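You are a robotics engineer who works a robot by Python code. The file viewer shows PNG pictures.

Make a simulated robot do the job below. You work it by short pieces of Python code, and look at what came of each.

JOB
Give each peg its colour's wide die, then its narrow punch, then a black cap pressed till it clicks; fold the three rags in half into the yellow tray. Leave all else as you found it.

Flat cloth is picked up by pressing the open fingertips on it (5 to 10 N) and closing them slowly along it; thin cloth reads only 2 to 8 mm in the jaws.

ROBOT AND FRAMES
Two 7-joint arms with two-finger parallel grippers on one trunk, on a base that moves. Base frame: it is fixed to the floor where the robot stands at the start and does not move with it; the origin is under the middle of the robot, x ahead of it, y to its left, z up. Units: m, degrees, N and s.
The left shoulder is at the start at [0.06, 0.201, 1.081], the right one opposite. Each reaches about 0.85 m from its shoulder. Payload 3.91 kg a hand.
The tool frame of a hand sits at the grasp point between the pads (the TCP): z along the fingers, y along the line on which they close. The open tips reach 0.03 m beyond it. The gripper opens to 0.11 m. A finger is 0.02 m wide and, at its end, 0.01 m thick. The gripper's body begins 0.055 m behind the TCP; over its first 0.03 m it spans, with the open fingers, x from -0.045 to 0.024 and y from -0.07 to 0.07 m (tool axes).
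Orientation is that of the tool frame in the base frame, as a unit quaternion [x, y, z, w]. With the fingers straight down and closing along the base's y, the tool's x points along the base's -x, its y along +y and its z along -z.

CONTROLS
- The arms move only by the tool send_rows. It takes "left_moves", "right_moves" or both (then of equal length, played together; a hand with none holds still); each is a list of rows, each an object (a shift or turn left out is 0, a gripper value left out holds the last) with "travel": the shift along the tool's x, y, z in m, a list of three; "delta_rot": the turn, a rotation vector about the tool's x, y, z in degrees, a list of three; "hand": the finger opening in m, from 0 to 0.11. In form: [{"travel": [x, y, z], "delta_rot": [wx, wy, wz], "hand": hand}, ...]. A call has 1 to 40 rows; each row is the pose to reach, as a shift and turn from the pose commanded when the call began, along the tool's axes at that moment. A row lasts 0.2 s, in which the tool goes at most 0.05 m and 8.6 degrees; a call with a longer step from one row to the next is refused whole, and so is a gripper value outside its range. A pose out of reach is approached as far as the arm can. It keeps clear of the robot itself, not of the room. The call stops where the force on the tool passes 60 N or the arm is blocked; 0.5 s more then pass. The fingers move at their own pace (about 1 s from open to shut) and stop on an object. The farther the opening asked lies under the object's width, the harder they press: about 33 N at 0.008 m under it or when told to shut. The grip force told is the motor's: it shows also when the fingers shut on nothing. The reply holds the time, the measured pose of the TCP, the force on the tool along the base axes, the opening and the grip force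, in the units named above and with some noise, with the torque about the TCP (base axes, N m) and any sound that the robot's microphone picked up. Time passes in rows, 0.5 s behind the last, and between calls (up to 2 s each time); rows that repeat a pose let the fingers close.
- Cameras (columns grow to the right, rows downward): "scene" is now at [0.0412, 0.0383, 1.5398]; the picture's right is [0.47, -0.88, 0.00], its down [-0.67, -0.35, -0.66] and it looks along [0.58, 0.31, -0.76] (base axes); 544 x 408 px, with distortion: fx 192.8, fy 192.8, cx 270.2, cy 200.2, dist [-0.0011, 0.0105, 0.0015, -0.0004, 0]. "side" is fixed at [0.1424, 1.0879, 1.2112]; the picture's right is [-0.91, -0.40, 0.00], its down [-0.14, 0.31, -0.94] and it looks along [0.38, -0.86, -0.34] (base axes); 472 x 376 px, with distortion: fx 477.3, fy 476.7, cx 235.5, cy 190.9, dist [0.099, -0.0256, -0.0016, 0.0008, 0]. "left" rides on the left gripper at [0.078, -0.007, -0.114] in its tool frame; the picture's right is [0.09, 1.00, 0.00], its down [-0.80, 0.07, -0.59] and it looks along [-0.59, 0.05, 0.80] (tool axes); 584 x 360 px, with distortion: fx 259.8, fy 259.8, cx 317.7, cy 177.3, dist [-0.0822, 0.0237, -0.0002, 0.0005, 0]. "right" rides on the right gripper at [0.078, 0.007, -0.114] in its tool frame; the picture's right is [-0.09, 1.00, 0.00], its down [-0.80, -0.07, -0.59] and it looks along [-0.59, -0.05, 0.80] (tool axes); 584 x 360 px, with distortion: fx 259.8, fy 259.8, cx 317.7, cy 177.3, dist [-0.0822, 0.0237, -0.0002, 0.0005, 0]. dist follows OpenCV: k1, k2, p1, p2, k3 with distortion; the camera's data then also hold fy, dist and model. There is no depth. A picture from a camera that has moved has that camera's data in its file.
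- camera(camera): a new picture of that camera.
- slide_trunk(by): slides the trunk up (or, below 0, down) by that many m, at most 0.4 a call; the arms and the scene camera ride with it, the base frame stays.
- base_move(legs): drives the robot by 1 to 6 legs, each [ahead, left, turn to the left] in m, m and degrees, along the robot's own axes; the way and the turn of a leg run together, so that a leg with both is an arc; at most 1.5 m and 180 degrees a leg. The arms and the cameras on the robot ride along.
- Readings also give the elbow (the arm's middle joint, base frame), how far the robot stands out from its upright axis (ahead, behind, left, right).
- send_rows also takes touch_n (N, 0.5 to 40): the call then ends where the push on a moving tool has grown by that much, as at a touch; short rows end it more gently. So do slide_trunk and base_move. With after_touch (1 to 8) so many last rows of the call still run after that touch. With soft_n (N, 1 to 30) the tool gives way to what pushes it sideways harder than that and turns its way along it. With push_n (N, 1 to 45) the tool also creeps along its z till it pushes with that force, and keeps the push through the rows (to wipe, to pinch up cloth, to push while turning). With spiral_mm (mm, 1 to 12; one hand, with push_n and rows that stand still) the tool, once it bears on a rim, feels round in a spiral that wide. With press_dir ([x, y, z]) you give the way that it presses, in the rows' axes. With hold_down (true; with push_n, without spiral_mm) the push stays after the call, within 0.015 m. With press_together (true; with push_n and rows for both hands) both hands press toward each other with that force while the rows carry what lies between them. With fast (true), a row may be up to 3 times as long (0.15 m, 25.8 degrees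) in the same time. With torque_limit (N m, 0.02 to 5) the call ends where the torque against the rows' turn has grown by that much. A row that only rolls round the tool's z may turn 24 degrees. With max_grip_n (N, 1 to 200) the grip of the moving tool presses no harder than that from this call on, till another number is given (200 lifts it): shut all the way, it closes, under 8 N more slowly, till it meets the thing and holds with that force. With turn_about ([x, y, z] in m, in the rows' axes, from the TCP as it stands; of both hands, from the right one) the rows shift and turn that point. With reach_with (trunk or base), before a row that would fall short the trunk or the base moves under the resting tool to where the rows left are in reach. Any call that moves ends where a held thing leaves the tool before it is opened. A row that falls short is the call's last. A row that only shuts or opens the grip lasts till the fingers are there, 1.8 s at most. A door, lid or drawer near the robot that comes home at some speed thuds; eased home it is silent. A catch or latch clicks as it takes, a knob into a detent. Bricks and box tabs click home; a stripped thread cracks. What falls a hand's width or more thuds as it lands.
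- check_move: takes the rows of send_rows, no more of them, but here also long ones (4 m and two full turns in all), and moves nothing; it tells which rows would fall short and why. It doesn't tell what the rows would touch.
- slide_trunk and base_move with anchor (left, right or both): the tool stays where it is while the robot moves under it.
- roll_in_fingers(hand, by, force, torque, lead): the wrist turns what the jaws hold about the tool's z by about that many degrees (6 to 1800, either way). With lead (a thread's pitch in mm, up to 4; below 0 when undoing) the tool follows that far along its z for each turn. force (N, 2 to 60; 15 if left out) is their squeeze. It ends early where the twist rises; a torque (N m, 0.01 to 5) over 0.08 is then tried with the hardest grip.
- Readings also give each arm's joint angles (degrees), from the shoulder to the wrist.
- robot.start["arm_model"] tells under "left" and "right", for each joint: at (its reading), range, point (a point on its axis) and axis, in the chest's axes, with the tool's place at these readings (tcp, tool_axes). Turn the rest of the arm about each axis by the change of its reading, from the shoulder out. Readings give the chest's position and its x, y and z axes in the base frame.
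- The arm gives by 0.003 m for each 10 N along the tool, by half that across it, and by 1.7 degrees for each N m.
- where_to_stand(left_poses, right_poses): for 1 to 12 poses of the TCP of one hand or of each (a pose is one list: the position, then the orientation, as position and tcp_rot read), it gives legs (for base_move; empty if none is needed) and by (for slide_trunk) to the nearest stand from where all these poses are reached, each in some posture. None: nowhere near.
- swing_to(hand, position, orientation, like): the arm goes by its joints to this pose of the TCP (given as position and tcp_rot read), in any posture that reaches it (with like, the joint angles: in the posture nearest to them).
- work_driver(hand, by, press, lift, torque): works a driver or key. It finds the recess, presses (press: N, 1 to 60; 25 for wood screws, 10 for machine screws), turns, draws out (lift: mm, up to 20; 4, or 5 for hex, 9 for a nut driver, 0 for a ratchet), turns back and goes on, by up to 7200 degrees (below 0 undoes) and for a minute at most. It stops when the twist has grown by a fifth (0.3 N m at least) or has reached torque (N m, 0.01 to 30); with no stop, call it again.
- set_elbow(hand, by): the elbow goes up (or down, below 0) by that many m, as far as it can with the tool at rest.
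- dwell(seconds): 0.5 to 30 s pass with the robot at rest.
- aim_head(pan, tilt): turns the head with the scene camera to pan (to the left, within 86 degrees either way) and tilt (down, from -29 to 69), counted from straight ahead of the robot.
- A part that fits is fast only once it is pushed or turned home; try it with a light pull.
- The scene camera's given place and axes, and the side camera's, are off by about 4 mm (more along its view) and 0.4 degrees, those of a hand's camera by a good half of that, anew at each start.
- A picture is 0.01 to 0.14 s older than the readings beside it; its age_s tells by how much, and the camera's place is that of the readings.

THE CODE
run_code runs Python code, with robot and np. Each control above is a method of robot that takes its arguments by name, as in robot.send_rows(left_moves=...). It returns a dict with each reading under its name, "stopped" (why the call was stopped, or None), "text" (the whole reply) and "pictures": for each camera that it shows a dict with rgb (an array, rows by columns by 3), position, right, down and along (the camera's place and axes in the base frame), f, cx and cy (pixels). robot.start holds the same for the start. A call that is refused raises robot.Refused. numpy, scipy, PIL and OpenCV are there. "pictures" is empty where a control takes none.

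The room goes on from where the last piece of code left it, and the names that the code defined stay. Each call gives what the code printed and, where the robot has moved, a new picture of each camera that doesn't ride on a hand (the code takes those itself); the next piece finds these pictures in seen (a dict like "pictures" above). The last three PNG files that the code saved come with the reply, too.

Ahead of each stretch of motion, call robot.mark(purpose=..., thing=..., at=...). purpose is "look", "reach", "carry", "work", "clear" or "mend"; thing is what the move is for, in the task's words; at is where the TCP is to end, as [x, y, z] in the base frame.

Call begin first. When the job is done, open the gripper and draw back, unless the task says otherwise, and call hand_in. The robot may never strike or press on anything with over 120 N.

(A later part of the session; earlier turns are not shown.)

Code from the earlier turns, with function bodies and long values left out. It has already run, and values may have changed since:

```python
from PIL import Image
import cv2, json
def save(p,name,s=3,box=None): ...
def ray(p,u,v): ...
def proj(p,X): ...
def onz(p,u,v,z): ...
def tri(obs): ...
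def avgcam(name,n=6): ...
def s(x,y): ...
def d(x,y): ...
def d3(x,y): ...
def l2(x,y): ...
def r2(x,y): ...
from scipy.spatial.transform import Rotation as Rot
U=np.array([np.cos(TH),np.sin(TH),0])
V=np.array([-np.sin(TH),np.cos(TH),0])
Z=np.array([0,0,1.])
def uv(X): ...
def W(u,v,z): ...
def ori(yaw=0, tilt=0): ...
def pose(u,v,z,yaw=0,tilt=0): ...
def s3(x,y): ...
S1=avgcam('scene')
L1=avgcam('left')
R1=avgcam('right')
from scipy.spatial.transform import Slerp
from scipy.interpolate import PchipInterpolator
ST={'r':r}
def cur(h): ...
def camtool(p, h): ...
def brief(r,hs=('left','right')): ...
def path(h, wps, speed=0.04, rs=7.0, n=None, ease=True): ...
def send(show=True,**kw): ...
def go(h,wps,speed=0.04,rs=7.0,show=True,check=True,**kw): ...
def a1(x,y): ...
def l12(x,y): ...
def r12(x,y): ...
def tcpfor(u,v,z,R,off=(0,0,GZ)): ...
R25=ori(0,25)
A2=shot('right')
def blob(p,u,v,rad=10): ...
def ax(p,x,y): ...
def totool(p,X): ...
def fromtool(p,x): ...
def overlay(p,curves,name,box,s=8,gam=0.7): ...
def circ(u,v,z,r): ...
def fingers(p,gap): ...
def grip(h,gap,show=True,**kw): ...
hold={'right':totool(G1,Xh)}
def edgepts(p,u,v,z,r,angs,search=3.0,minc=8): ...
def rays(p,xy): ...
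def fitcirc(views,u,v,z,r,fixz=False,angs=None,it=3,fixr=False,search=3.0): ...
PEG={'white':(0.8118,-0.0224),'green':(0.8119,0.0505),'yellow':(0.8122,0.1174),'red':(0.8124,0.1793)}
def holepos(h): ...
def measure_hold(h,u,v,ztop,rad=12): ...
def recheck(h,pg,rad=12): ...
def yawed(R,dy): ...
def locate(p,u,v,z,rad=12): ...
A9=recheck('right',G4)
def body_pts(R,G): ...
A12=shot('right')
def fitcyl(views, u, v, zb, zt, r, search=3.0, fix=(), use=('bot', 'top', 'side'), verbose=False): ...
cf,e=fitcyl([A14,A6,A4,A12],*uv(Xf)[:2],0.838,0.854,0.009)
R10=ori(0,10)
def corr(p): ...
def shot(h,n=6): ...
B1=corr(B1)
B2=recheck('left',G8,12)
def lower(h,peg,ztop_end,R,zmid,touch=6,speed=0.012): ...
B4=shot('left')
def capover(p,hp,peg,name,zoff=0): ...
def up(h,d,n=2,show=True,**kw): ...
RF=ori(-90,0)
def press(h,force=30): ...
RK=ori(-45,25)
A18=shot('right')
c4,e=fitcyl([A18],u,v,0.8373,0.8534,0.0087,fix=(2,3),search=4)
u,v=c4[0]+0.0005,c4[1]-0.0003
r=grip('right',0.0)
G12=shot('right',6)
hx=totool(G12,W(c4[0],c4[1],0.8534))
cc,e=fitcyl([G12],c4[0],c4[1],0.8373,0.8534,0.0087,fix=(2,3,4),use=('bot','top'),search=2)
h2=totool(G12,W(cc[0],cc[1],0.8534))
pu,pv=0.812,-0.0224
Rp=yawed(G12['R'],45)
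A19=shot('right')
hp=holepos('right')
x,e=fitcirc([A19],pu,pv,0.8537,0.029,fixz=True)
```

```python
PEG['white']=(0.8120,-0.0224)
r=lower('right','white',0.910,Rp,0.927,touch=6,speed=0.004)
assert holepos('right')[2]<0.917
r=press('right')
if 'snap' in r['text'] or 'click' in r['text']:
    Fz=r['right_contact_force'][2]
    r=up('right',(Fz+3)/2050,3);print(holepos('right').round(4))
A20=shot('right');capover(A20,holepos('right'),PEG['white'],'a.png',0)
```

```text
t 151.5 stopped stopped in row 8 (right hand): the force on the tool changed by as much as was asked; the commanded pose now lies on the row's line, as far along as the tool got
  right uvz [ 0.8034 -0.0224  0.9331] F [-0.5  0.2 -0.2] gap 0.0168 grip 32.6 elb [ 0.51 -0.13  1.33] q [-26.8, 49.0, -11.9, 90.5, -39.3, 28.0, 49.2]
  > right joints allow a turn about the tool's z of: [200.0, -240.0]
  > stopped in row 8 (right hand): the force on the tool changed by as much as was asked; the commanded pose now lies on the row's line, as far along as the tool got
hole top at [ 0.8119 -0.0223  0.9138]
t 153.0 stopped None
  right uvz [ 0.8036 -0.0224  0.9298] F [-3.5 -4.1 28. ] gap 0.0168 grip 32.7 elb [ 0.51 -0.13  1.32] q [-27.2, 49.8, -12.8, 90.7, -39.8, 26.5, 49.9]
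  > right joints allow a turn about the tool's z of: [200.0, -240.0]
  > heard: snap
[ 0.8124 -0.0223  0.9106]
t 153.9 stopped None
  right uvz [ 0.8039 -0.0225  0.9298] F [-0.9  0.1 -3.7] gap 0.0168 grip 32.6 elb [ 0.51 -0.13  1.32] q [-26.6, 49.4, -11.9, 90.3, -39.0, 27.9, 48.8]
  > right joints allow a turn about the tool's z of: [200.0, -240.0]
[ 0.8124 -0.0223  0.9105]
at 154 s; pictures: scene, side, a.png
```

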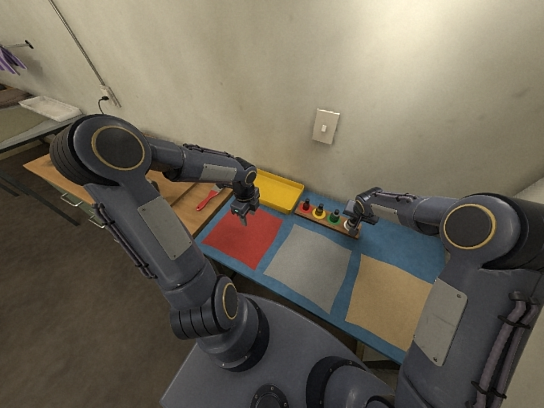

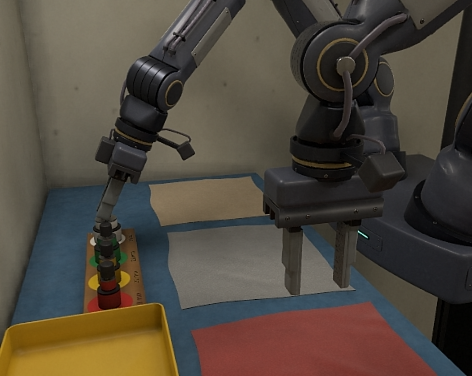

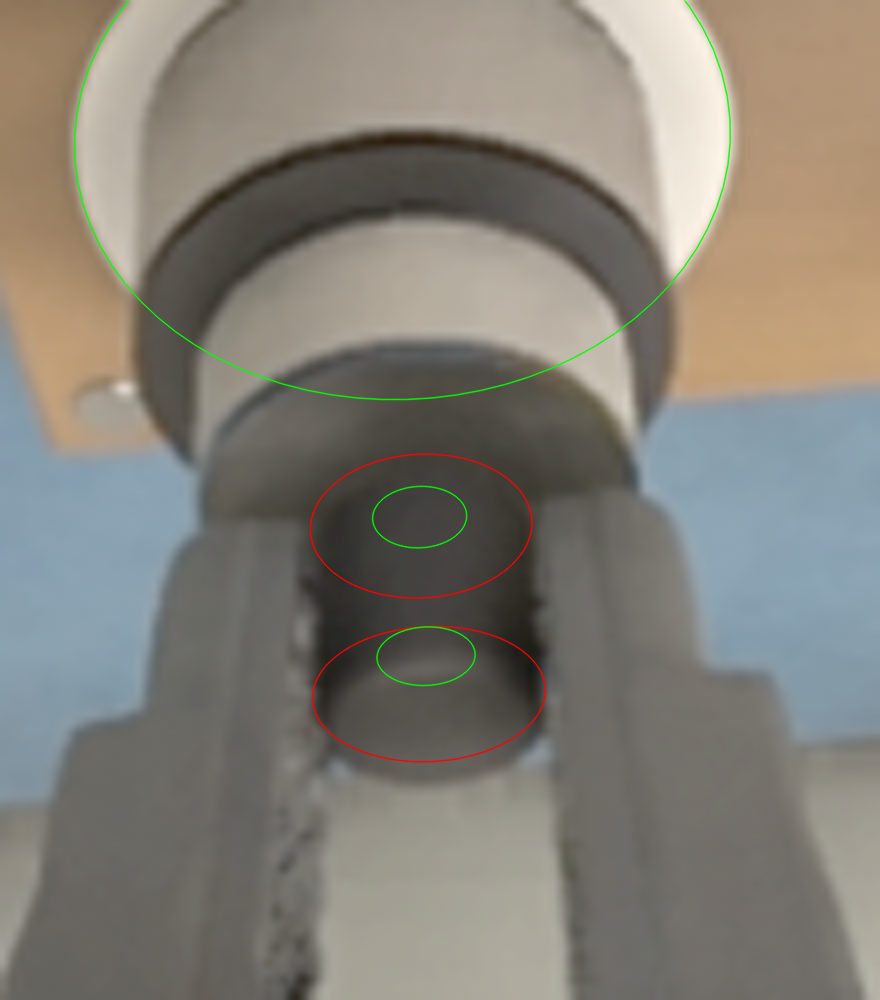

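```python
L1['hand']='left';L1c=corr(L1)
def l1c(x,y): return (L1c,x/2-.5,y/2-.5)
zc=0.840
print('red L1',[uv(onz(*l1c(*q),zc)).round(3)[:2] for q in [(298,51),(748,77),(686,413)]])
print('red R1',[uv(onz(*r12(*q),zc)).round(3)[:2] for q in [(934,2)]], 'L0',uv(onz(*l2(946,339),zc)).round(3)[:2])
print('grey',[uv(onz(*r12(*q),zc)).round(3)[:2] for q in [(376,39),(869,16)]],uv(onz(*ax(B4,786,610),zc)).round(3)[:2],uv(onz(*ax(B4,48,624),zc)).round(3)[:2])
print('tan',[uv(onz(*r12(*q),zc)).round(3)[:2] for q in [(295,64),(160,433)]],uv(onz(*ax(A2,1007,124),zc-.0013)).round(3)[:2],uv(onz(*ax(A12,535,167),zc-.0013)).round(3)[:2],uv(onz(*d3(752,530),zc-.0013)).round(3)[:2])
print('table NL',uv(onz(*l1c(817,35),0.8386)).round(3))
# tray
def s1(x,y): return (S1,x/3-.5,y/3-.5)
print('tray rim B2',[uv(onz(*ax(B2,*q),0.877)).round(3)[:2] for q in [(1052,100),(1120,42),(1630,8),(1020,500),(1100,630),(1630,588)]])
print('tray rim A9',[uv(onz(*ax(A9,*q),0.8757)).round(3)[:2] for q in [(1580,502),(1630,485)]])
print('tray floor B2',[uv(onz(*ax(B2,*q),0.841)).round(3)[:2] for q in [(1100,555),(1600,518)]])
print('tray rim S1',[uv(onz(*s1(*q),0.883)).round(3)[:2] for q in [(707,566),(762,503),(914,557),(868,632)]])
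Lc=shot('left');save(Lc,'a.png',2.5)
S5=avgcam('scene');save(S5,'b.png',5,(150,150,460,380))
```

```text
red L1 [array([0.465, 0.244]), array([0.461, 0.493]), array([0.712, 0.493])]
red R1 [array([0.464, 0.243])] L0 [0.719 0.245]
grey [array([ 0.455, -0.036]), array([0.468, 0.211])] [0.72  0.196] [ 0.708 -0.057]
tan [array([ 0.461, -0.083]), array([ 0.711, -0.337])] [ 0.715 -0.088] [ 0.714 -0.338] [ 0.462 -0.335]
table NL [0.437 0.526 0.839]
tray rim B2 [array([0.761, 0.232]), array([0.75 , 0.246]), array([0.751, 0.355]), array([0.868, 0.229]), array([0.925, 0.26 ]), array([0.924, 0.446])]
tray rim A9 [array([0.927, 0.515]), array([0.913, 0.524])]
tray floor B2 [array([0.921, 0.269]), array([0.922, 0.463])]
tray rim S1 [array([0.756, 0.525]), array([0.931, 0.528]), array([0.929, 0.241]), array([0.754, 0.244])]
at 154 s; pictures: a.png, b.png
```

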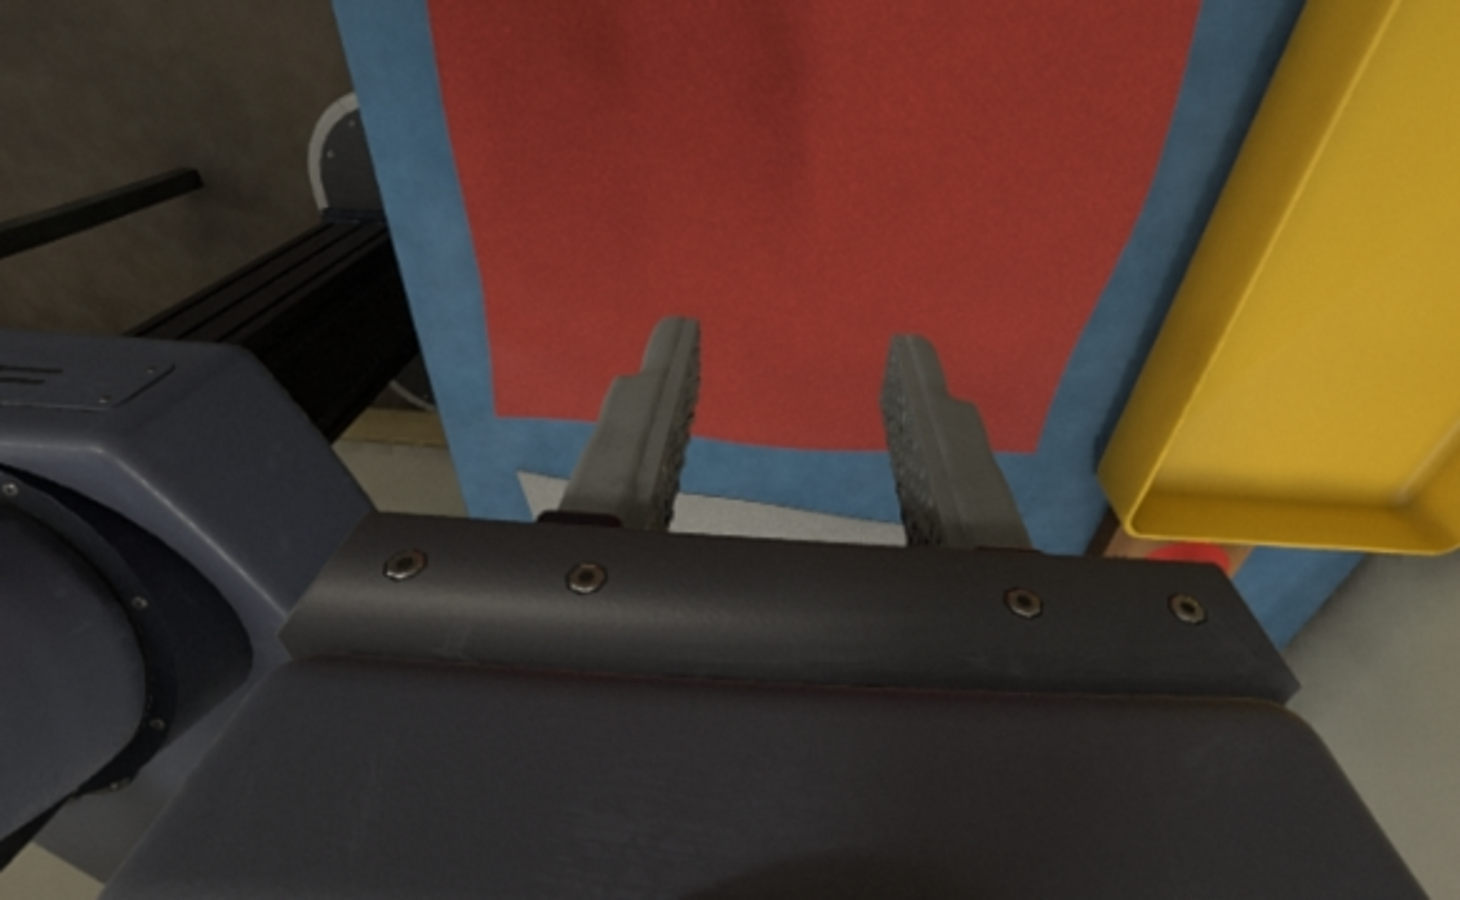

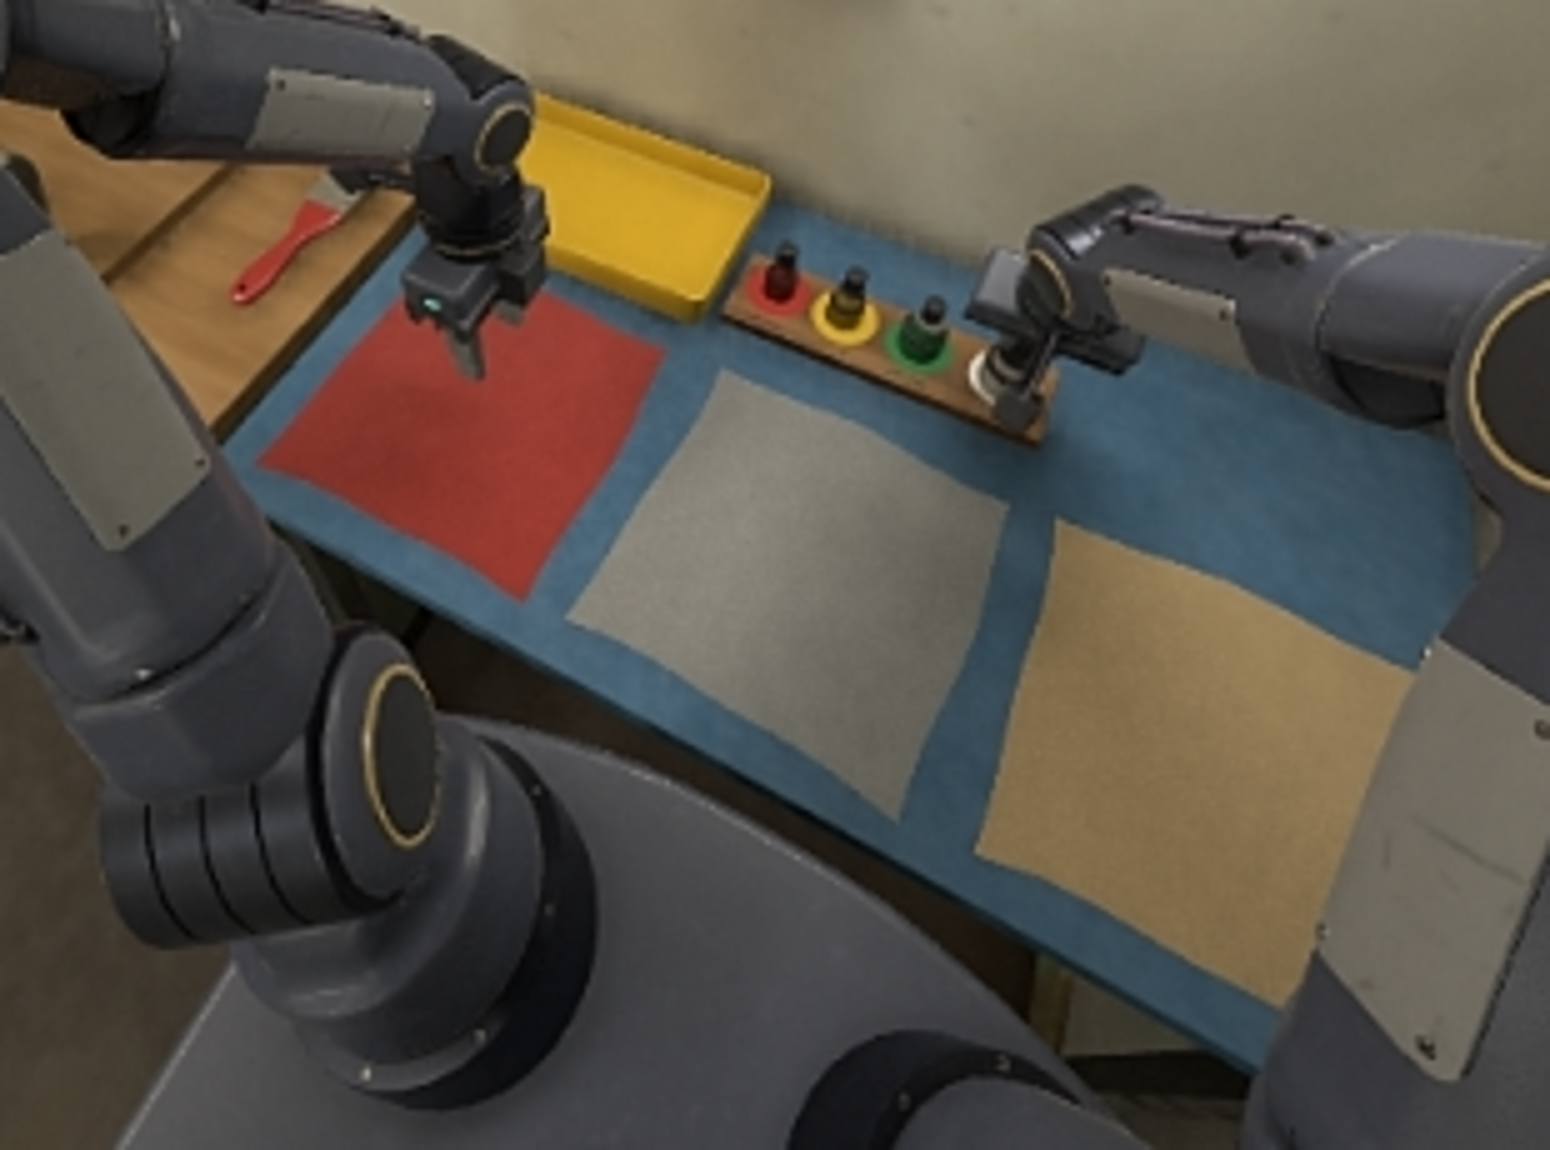

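```python
def lc(x,y): return (Lc,x/2.5-.5,y/2.5-.5)
print('cam',uv(Lc['position']).round(3))
print('dark leg foot',uv(onz(*lc(200,180),0)).round(3))
for q in [(310,150),(355,92)]: print('base edge',[uv(onz(*lc(*q),z)).round(3) for z in (0.1,0.2,0.3)])
for q in [(510,115),(600,160),(680,180)]: print('base right edge',[uv(onz(*ax(B1,*q),z)).round(3) for z in (0.1,0.2,0.3)])
# bench
print('bench corner',[uv(onz(*s1(538,762),z)).round(3) for z in (0.86,0.88,0.9)])
print('bench edge L1',[[uv(onz(*l1c(*q),z)).round(3) for q in [(866,0),(745,437)]] for z in (0.86,0.88,0.9)])
X,e=tri([l1c(882,304),s1(596,629),(S5,150+241/5-.5,150+293/5-.5)]);print('brush hole',uv(X).round(3),e)
print('left leg',uv(onz(*s1(660,822),0)).round(3),uv(onz(*r2(1085,50),0)).round(3))
def topdown(p,z=0.84,u0=0.42,u1=0.96,v0=-0.40,v1=0.56,res=1500,off=(0,0)):
    uu=np.linspace(u1,u0,int((u1-u0)*res));vv=np.linspace(v1,v0,int((v1-v0)*res))
    G=(uu[:,None,None]+off[0])*U+(vv[None,:,None]+off[1])*V+z*Z
    c=(G-p['position']);dep=c@p['along'];x=(c@p['right'])/dep;y=(c@p['down'])/dep
    k1,k2,p1,p2,k3=p['dist'];r2_=x*x+y*y;f=1+k1*r2_+k2*r2_**2
    xd=x*f+2*p1*x*y+p2*(r2_+2*x*x);yd=y*f+p1*(r2_+2*y*y)+2*p2*x*y
    mx=(p['f']*xd+p['cx']).astype(np.float32);my=(p.get('fy',p['f'])*yd+p['cy']).astype(np.float32);mx[dep<0.02]=-10
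    im=cv2.remap(p['rgb'],mx,my,cv2.INTER_CUBIC);im=(255*(im/255.)**0.75).astype(np.uint8).copy()
    for u_ in np.arange(np.ceil(u0*20)/20,u1,0.05):
        yy=int((u1-u_)*res);cv2.line(im,(0,yy),(12,yy),(255,255,255),1);cv2.putText(im,'%.2f'%u_,(14,yy+4),0,0.4,(255,255,255))
        for v_ in np.arange(np.ceil(v0*20)/20,v1,0.05): cv2.drawMarker(im,(int((v1-v_)*res),yy),(255,255,255),cv2.MARKER_CROSS,5,1)
    for v_ in np.arange(np.ceil(v0*20)/20,v1,0.05): cv2.putText(im,'%.2f'%v_,(int((v1-v_)*res)-14,12),0,0.4,(255,255,255))
    return im
Image.fromarray(topdown(S5,0.846)).save('a.png')
Image.fromarray(topdown(L1c,0.84)).save('b.png')
Image.fromarray(topdown(R1,0.839)).save('c.png')
```

```text
cam [0.587 0.42  1.083]
dark leg foot [-0.387  0.081  0.   ]
base edge [array([-0.108,  0.167,  0.1  ]), array([-0.037,  0.193,  0.2  ]), array([0.034, 0.219, 0.3  ])]
base edge [array([-0.016,  0.25 ,  0.1  ]), array([0.045, 0.267, 0.2  ]), array([0.106, 0.284, 0.3  ])]
base right edge [array([ 0.182, -0.233,  0.1  ]), array([ 0.211, -0.206,  0.2  ]), array([ 0.24 , -0.178,  0.3  ])]
base right edge [array([ 0.285, -0.238,  0.1  ]), array([ 0.303, -0.21 ,  0.2  ]), array([ 0.321, -0.182,  0.3  ])]
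base right edge [array([ 0.373, -0.222,  0.1  ]), array([ 0.382, -0.196,  0.2  ]), array([ 0.39, -0.17,  0.3 ])]
bench corner [array([0.39 , 0.532, 0.86 ]), array([0.386, 0.519, 0.88 ]), array([0.383, 0.505, 0.9  ])]
bench edge L1 [[array([0.418, 0.539, 0.86 ]), array([0.716, 0.54 , 0.86 ])], [array([0.419, 0.532, 0.88 ]), array([0.696, 0.533, 0.88 ])], [array([0.419, 0.524, 0.9  ]), array([0.677, 0.525, 0.9  ])]]
brush hole [0.576 0.595 0.883] [0.0033, 0.0007, 0.0034]
left leg [0.577 0.696 0.   ] [0.896 0.481 0.   ]
at 154 s; pictures: a.png, b.png, c.png
```

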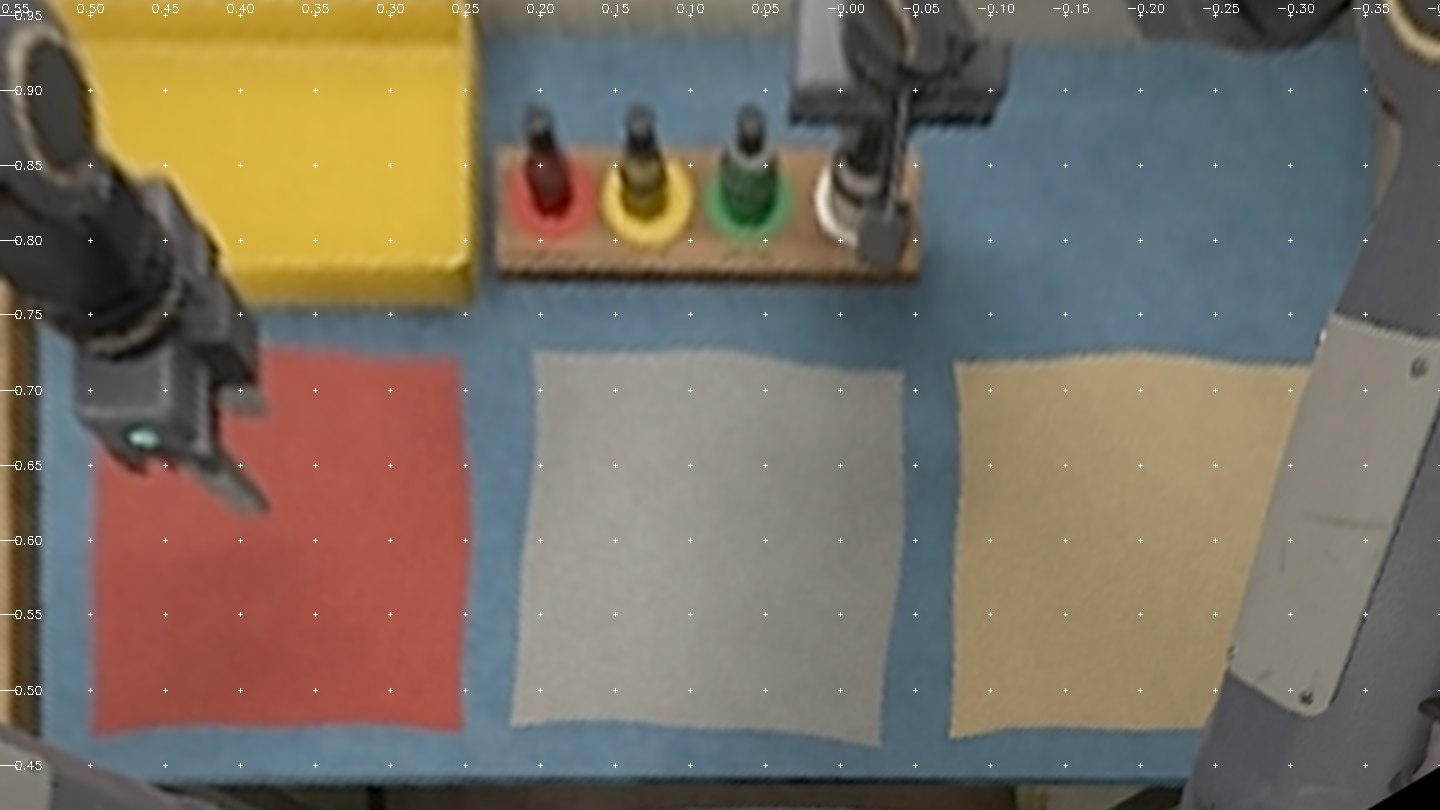

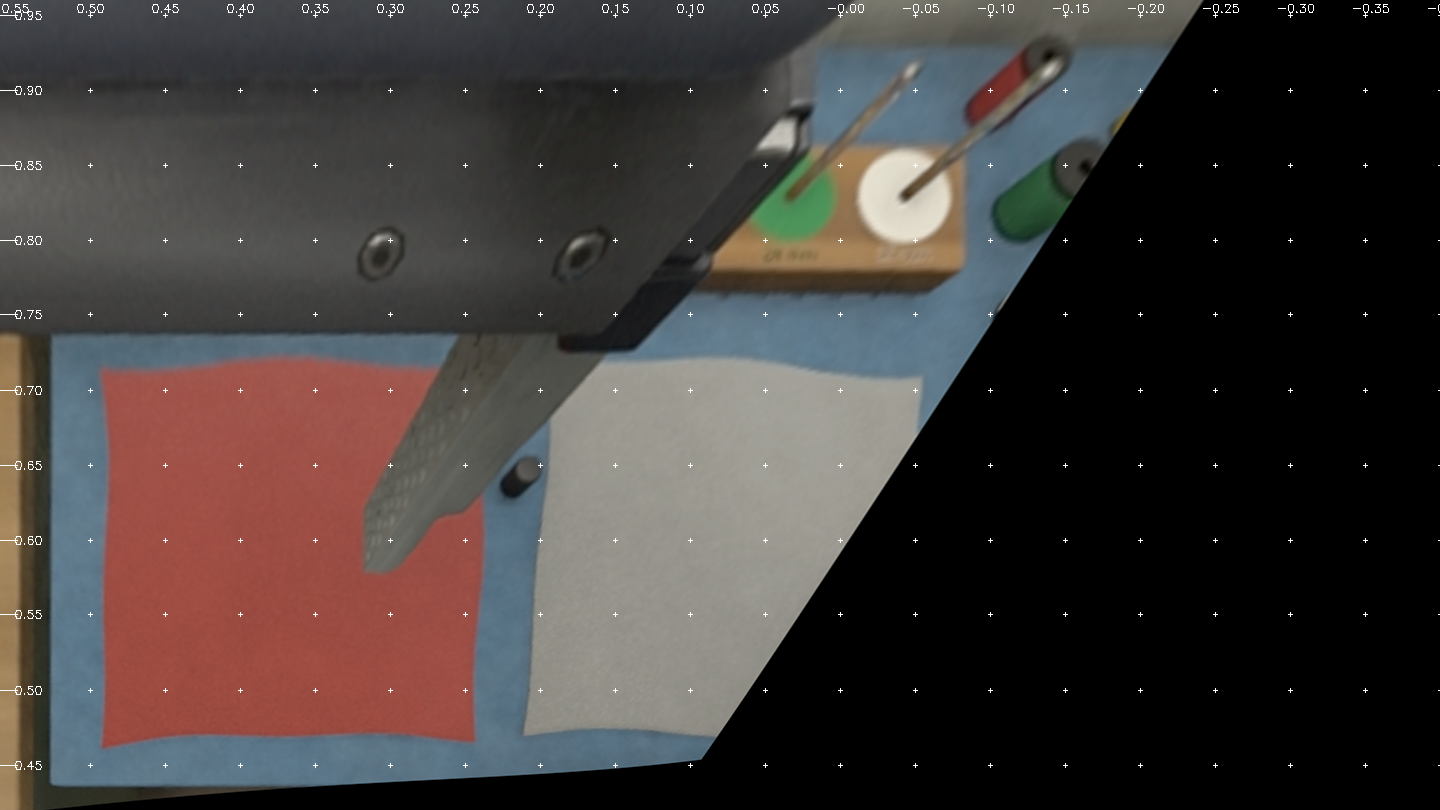

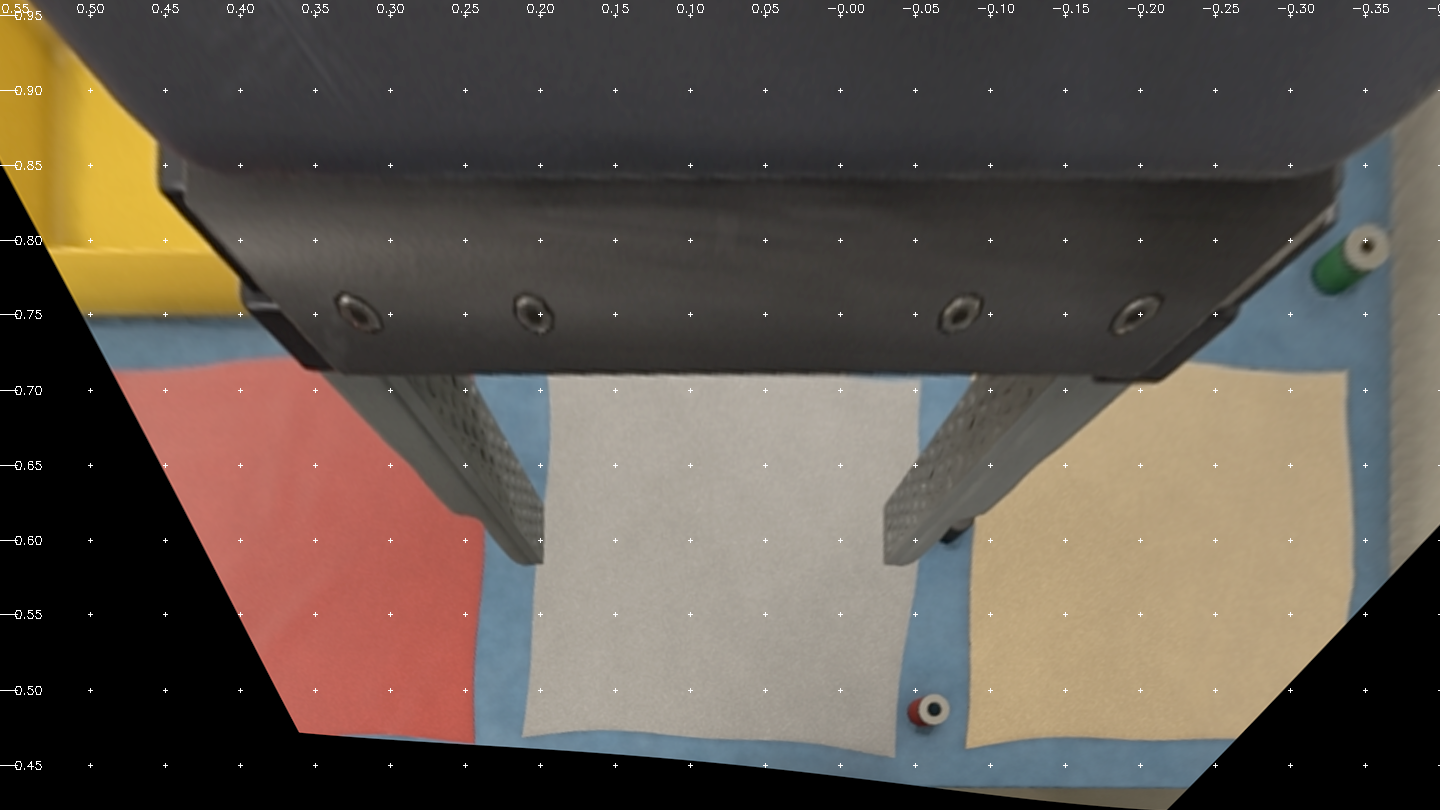

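```python
robot.mark(purpose='clear',thing='black cap',at=list(W(0.594,0.145,0.97)))
grip('right',0.031,show=False)
r=go('right',[(tcpfor(0.81,-0.0224,0.93,Rp),Rp),(tcpfor(0.78,-0.01,0.95,Rp),ori(-10,22)),(W(0.594,0.145,0.97),RF,0.045)],speed=0.042)
robot.mark(purpose='reach',thing='red rag',at=list(W(0.592,0.27,0.97)))
r=robot.base_move(legs=[[0.0,0.123,0.0]]);ST['r']=r;brief(r)
x,y,h=r['robot x, y, heading'];print(uv([x,y,0]),h,r['stands out'])
C1=shot('left');C2=shot('right')
Image.fromarray(topdown(C1,0.84,v0=-0.1)).save('a.png');Image.fromarray(topdown(C2,0.839,v0=-0.1)).save('b.png')
```

```text
t 159.4 stopped None
  right uvz [0.5937 0.1447 0.9687] F [-0.5  0.3 -0.2] gap 0.0446 grip 0.0 elb [ 0.41 -0.03  1.36] q [-60.0, 49.8, -20.3, 93.1, 1.3, 53.2, 133.4]
  > right joints allow a turn about the tool's z of: [80.0, -350.0]
t 161.1 stopped None
  left uvz [0.5942 0.4623 0.9695] F [0.1 0.  0. ] gap 0.0452 grip 0.0 elb [0.36 0.52 1.37] q [31.8, 14.8, 23.7, 116.9, -33.6, 51.4, -76.9]
  right uvz [0.5946 0.2666 0.9689] F [-0.2  0.3 -0.1] gap 0.0446 grip 0.0 elb [0.41 0.09 1.36] q [-60.0, 49.8, -20.3, 93.0, 1.3, 53.3, 133.4]
[0.22028021 0.15933587 0.        ] 39.2 [0.43, 0.29, 0.43, 0.3]
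at 161 s; pictures: scene, side, a.png, b.png
```

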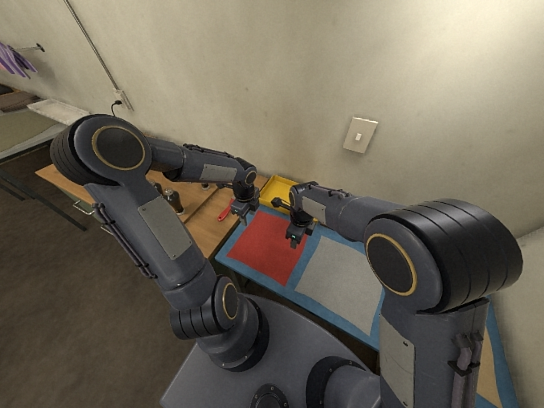

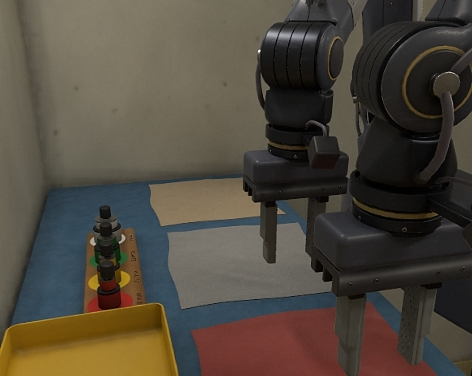

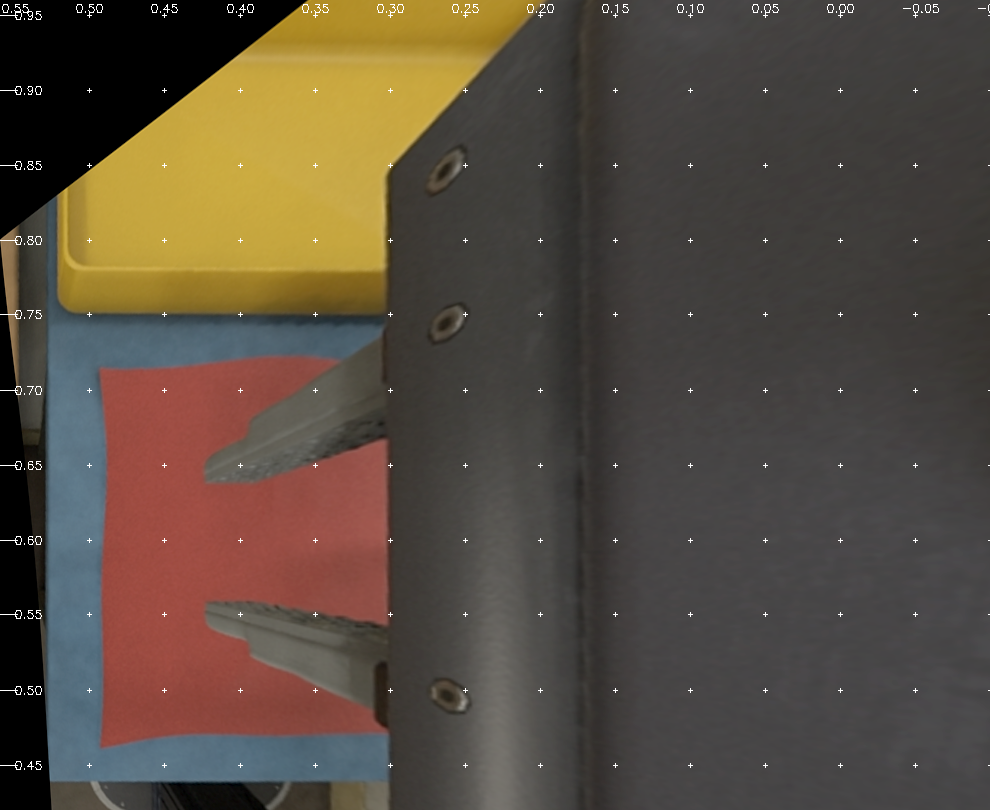

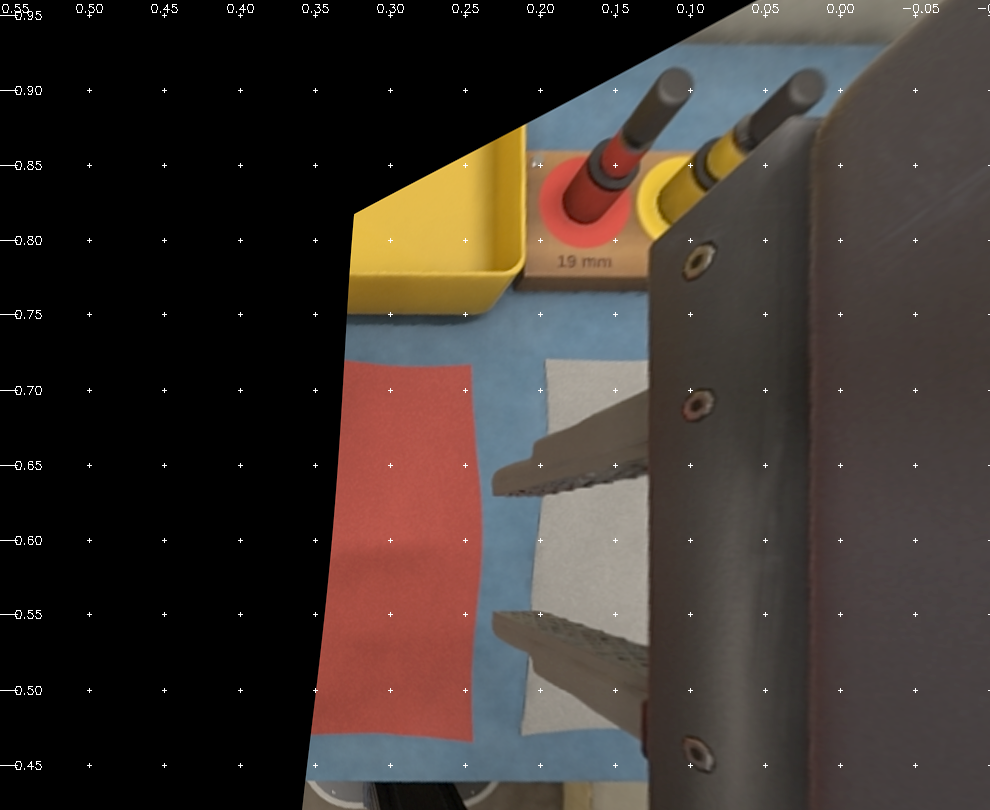

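```python
SEP=[0.195]
def barpose(u,v,z,phi=0,tau=0,sep=None):
    sep=sep or SEP[0]
    Rz=Rot.from_euler('z',phi,degrees=True)
    R=Rz*Rot.from_rotvec(-V*np.radians(tau))*RF
    out={}
    for h,s_ in (('left',1),('right',-1)):
        tip=W(u,v,z)+Rz.apply(V)*s_*sep/2
        out[h]=(tip-R.apply([0,0,0.03]),R)
    return out
def barrows(wps,speed=0.035,rs=6.0,gaps=None,ease=True):
    bp=[barpose(*w) for w in wps];gaps=gaps or [None]*len(wps)
    # common timing for both hands
    P={h:[cur(h)[0]]+[b[h][0] for b in bp] for h in('left','right')};Rs={h:[cur(h)[1]]+[b[h][1] for b in bp] for h in P}
    seg=[max(max(np.linalg.norm(P[h][i+1]-P[h][i])/speed,np.degrees((Rs[h][i].inv()*Rs[h][i+1]).magnitude())/rs,0.3) for h in P) for i in range(len(bp))]
    s_=np.r_[0,np.cumsum(seg)];N=max(1,int(np.ceil(s_[-1]*(1.12 if ease else 1))))
    while True:
        t=np.arange(1,N+1)/N
        if ease and N>3: t=0.6*t+0.4*(3*t**2-2*t**3)
        ss=np.clip(t*s_[-1],0,s_[-1]);out={};ok=True
        for h in P:
            pp=np.array([W(*q) for q in PchipInterpolator(s_,np.array([uv(p) for p in P[h]]))(ss)]);rr=Slerp(s_,Rot.concatenate(Rs[h]))(ss)
            p0,R0=P[h][0],Rs[h][0]
            st=np.linalg.norm(np.diff(np.vstack([p0,pp]),axis=0),axis=1).max()
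            ra=max(np.degrees(((R0 if i==0 else rr[i-1]).inv()*rr[i]).magnitude()) for i in range(N))
            ok&=(st<0.049 and ra<8.4);rows=[]
            for i in range(N):
                row={'travel':[float(x) for x in R0.inv().apply(pp[i]-p0)],'delta_rot':[float(x) for x in np.degrees((R0.inv()*rr[i]).as_rotvec())]}
                k=min(max(int(np.searchsorted(s_,ss[i]-1e-9))-1,0),len(gaps)-1)
                if gaps[k] is not None: row['hand']=float(gaps[k])
                rows.append(row)
            out[h+'_moves']=rows
        if ok: return out
        N+=1
def bar(wps,speed=0.035,rs=6.0,gaps=None,ease=True,**kw):
    rows=barrows(wps,speed,rs,gaps,ease);c=robot.check_move(**rows)['text']
    if c.count('every row is in reach')<1 or 'short' in c: raise RuntimeError(c)
    return send(**rows,**kw)
def tips():
    return {h:uv(cur(h)[0]+cur(h)[1].apply([0,0,.03])).round(4) for h in('left','right')}
for wps in ([(0.591,0.365,0.84),(0.60,0.365,0.98,0,5),(0.75,0.378,1.02,0,25),(0.905,0.378,0.99,0,35),(0.905,0.378,0.946,0,35),(0.80,0.378,0.853,0,22)],
            [(0.59,0.0755,0.94,-3),(0.59,0.0755,0.84,-3),(0.59,0.0755,1.0,-3)],
            [(0.589,-0.215,0.94),(0.589,-0.215,0.84),(0.589,-0.19,1.0)]):
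    rows=barrows(wps,0.042);print(len(rows['left_moves']),robot.check_move(**rows)['text'])
```

```text
23 every row is in reach
19 every row is in reach
27 every row is in reach
at 161 s; pictures: scene, side
```

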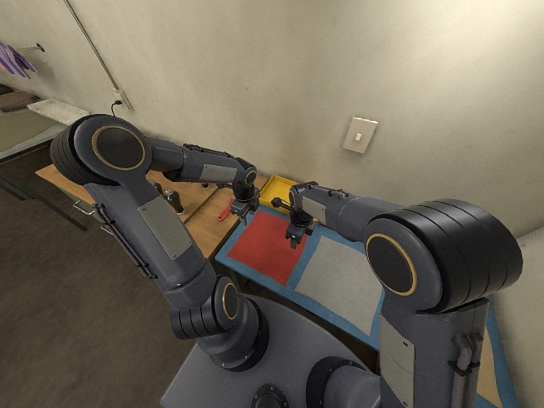

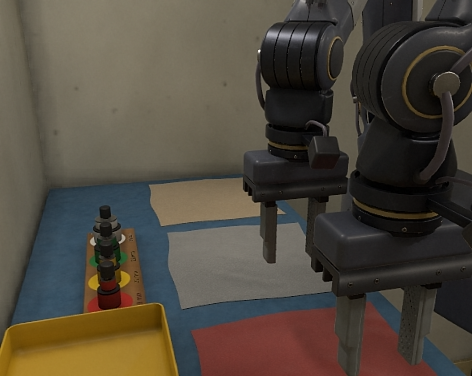

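```python
robot.mark(purpose='reach',thing='red rag',at=list(W(0.592,0.268,0.871)))
r=bar([(0.5915,0.365,0.87,0.3),(0.5915,0.365,0.8435,0.3)],speed=0.028);print(tips())
robot.mark(purpose='work',thing='red rag',at=list(W(0.592,0.268,0.87)))
def pinch(g0=0.045,f=7):
    rows=[{'hand':g0}]*4+[{'hand':float(g)} for g in np.arange(g0-0.0055,0.0115,-0.0055)]+[{'hand':0.0}]*3
    r=send(left_moves=rows,right_moves=rows,push_n=f);print(tips());return r
r=pinch()
C3=shot('left');C4=shot('right');save(C3,'a.png',2.5);save(C4,'b.png',2.5)
```

```text
t 163.0 stopped None
  left uvz [0.5915 0.4613 0.8741] F [ 0.5 -0.   0.2] gap 0.0452 grip 0.1 elb [0.42 0.54 1.33] q [29.5, 28.3, 15.2, 120.4, -48.5, 36.3, -65.3]
  right uvz [0.5919 0.2675 0.8738] F [-0.   0.4 -0.2] gap 0.0446 grip 0.2 elb [0.44 0.13 1.32] q [-56.4, 60.5, -18.3, 95.7, 3.3, 39.6, 131.5]
  > left joints allow a turn about the tool's z of: [120.0, -330.0]
  > right joints allow a turn about the tool's z of: [80.0, -350.0]
{'left': array([0.5914, 0.4613, 0.8441]), 'right': array([0.5918, 0.2676, 0.8438])}
t 165.3 stopped stopped in row 6 (right hand): the held thing left the tool; the commanded pose is now the measured one
  left uvz [0.5921 0.4619 0.8717] F [ 0.4 -0.   0.5] gap 0.0333 grip 0.2 elb [0.42 0.54 1.33] q [29.6, 28.7, 15.0, 120.2, -48.7, 36.0, -65.3]
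  right uvz [0.5921 0.2678 0.8722] F [-0.2 -0.1  0.2] gap 0.0323 grip 0.4 elb [0.44 0.13 1.32] q [-56.6, 60.8, -18.5, 95.5, 3.3, 39.7, 131.6]
  > left joints allow a turn about the tool's z of: [120.0, -330.0]
  > right joints allow a turn about the tool's z of: [80.0, -350.0]
  > stopped in row 6 (right hand): the held thing left the tool; the commanded pose is now the measured one
{'left': array([0.5921, 0.4619, 0.8417]), 'right': array([0.5921, 0.2678, 0.8422])}
at 165 s; pictures: scene, side, a.png, b.png
```

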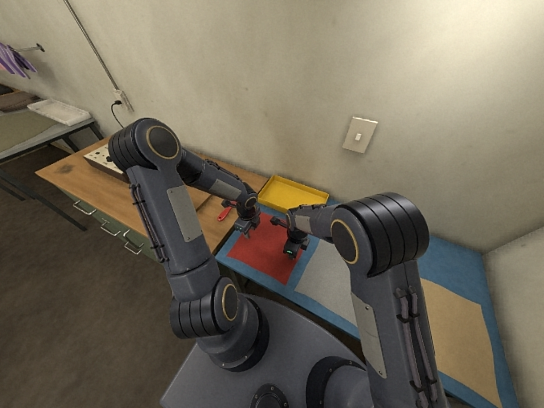

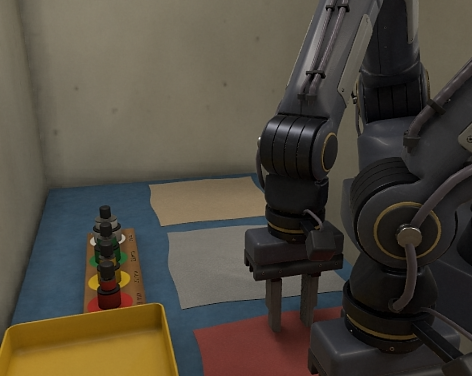

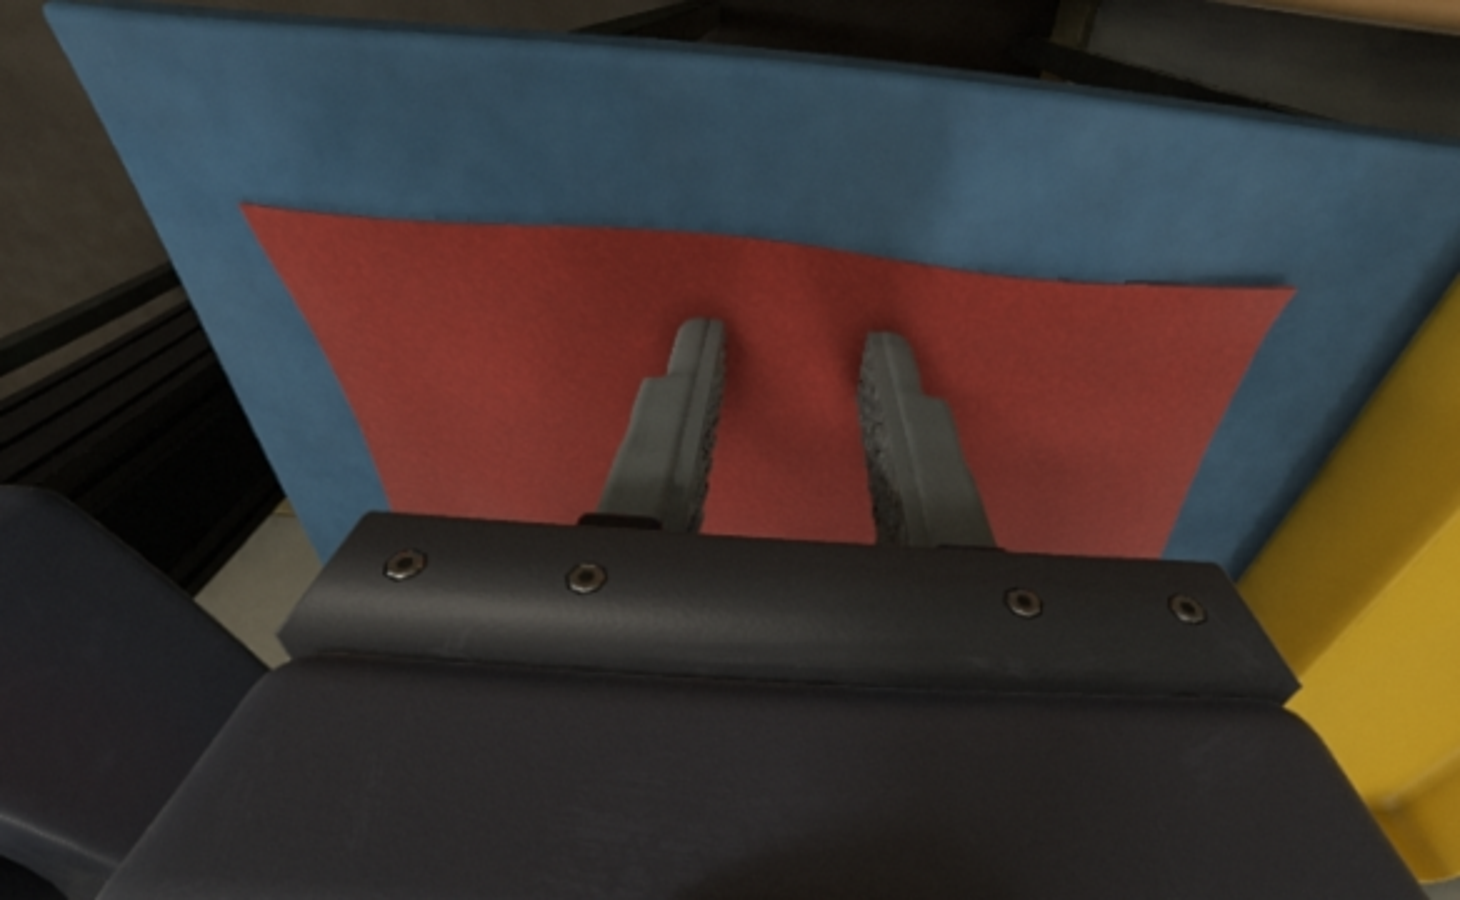

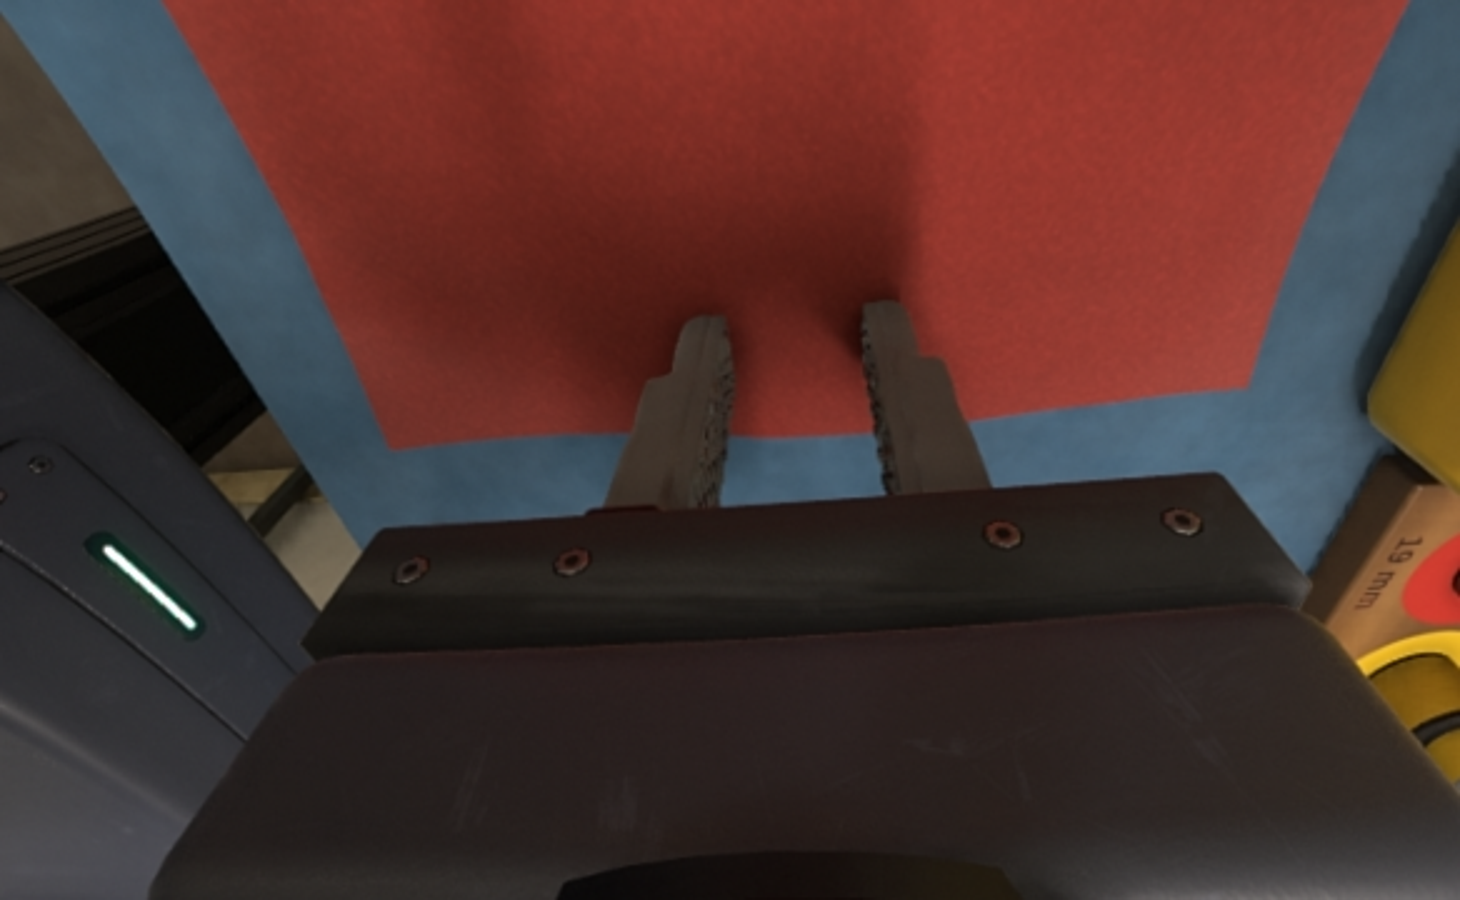

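```python
def px(p,x,y,s=2.5): return (p,x/s-.5,y/s-.5)
print([uv(onz(*px(C3,*q),0.84)).round(4) for q in [(241,203),(1296,289)]])
print([uv(onz(*px(C4,*q),0.839)).round(4) for q in [(390,450),(1250,387)]])
```

```text
[array([0.4634, 0.4923, 0.84  ]), array([0.7125, 0.4932, 0.84  ])]
[array([0.4702, 0.2438, 0.839 ]), array([0.715 , 0.2463, 0.839 ])]
at 165 s; pictures: none, as the robot has not moved
```

```python
def pinch(f=8,n0=4):
    rows=[{}]*n0+[{'hand':0.0}]*6
    r=send(left_moves=rows,right_moves=rows,push_n=f,max_grip_n=30);print(tips());return r
r=pinch()
C3=shot('left');C4=shot('right');save(C3,'a.png',2.5);save(C4,'b.png',2.5)
```

```text
t 172.3 stopped None
  left uvz [0.5921 0.4617 0.8713] F [-1.1 -0.5  8.7] gap 0.002 grip 33.1 elb [0.42 0.54 1.33] q [29.3, 28.9, 14.7, 120.1, -49.0, 35.9, -65.0]
  right uvz [0.5923 0.268  0.8718] F [-1.8  0.8  7. ] gap 0.005 grip 3.4 elb [0.44 0.13 1.32] q [-56.7, 61.1, -18.7, 95.1, 3.5, 39.9, 131.6]
  > left joints allow a turn about the tool's z of: [120.0, -330.0]
  > right joints allow a turn about the tool's z of: [80.0, -350.0]
{'left': array([0.5921, 0.4617, 0.8413]), 'right': array([0.5923, 0.2678, 0.8418])}
at 172 s; pictures: scene, side, a.png, b.png
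```

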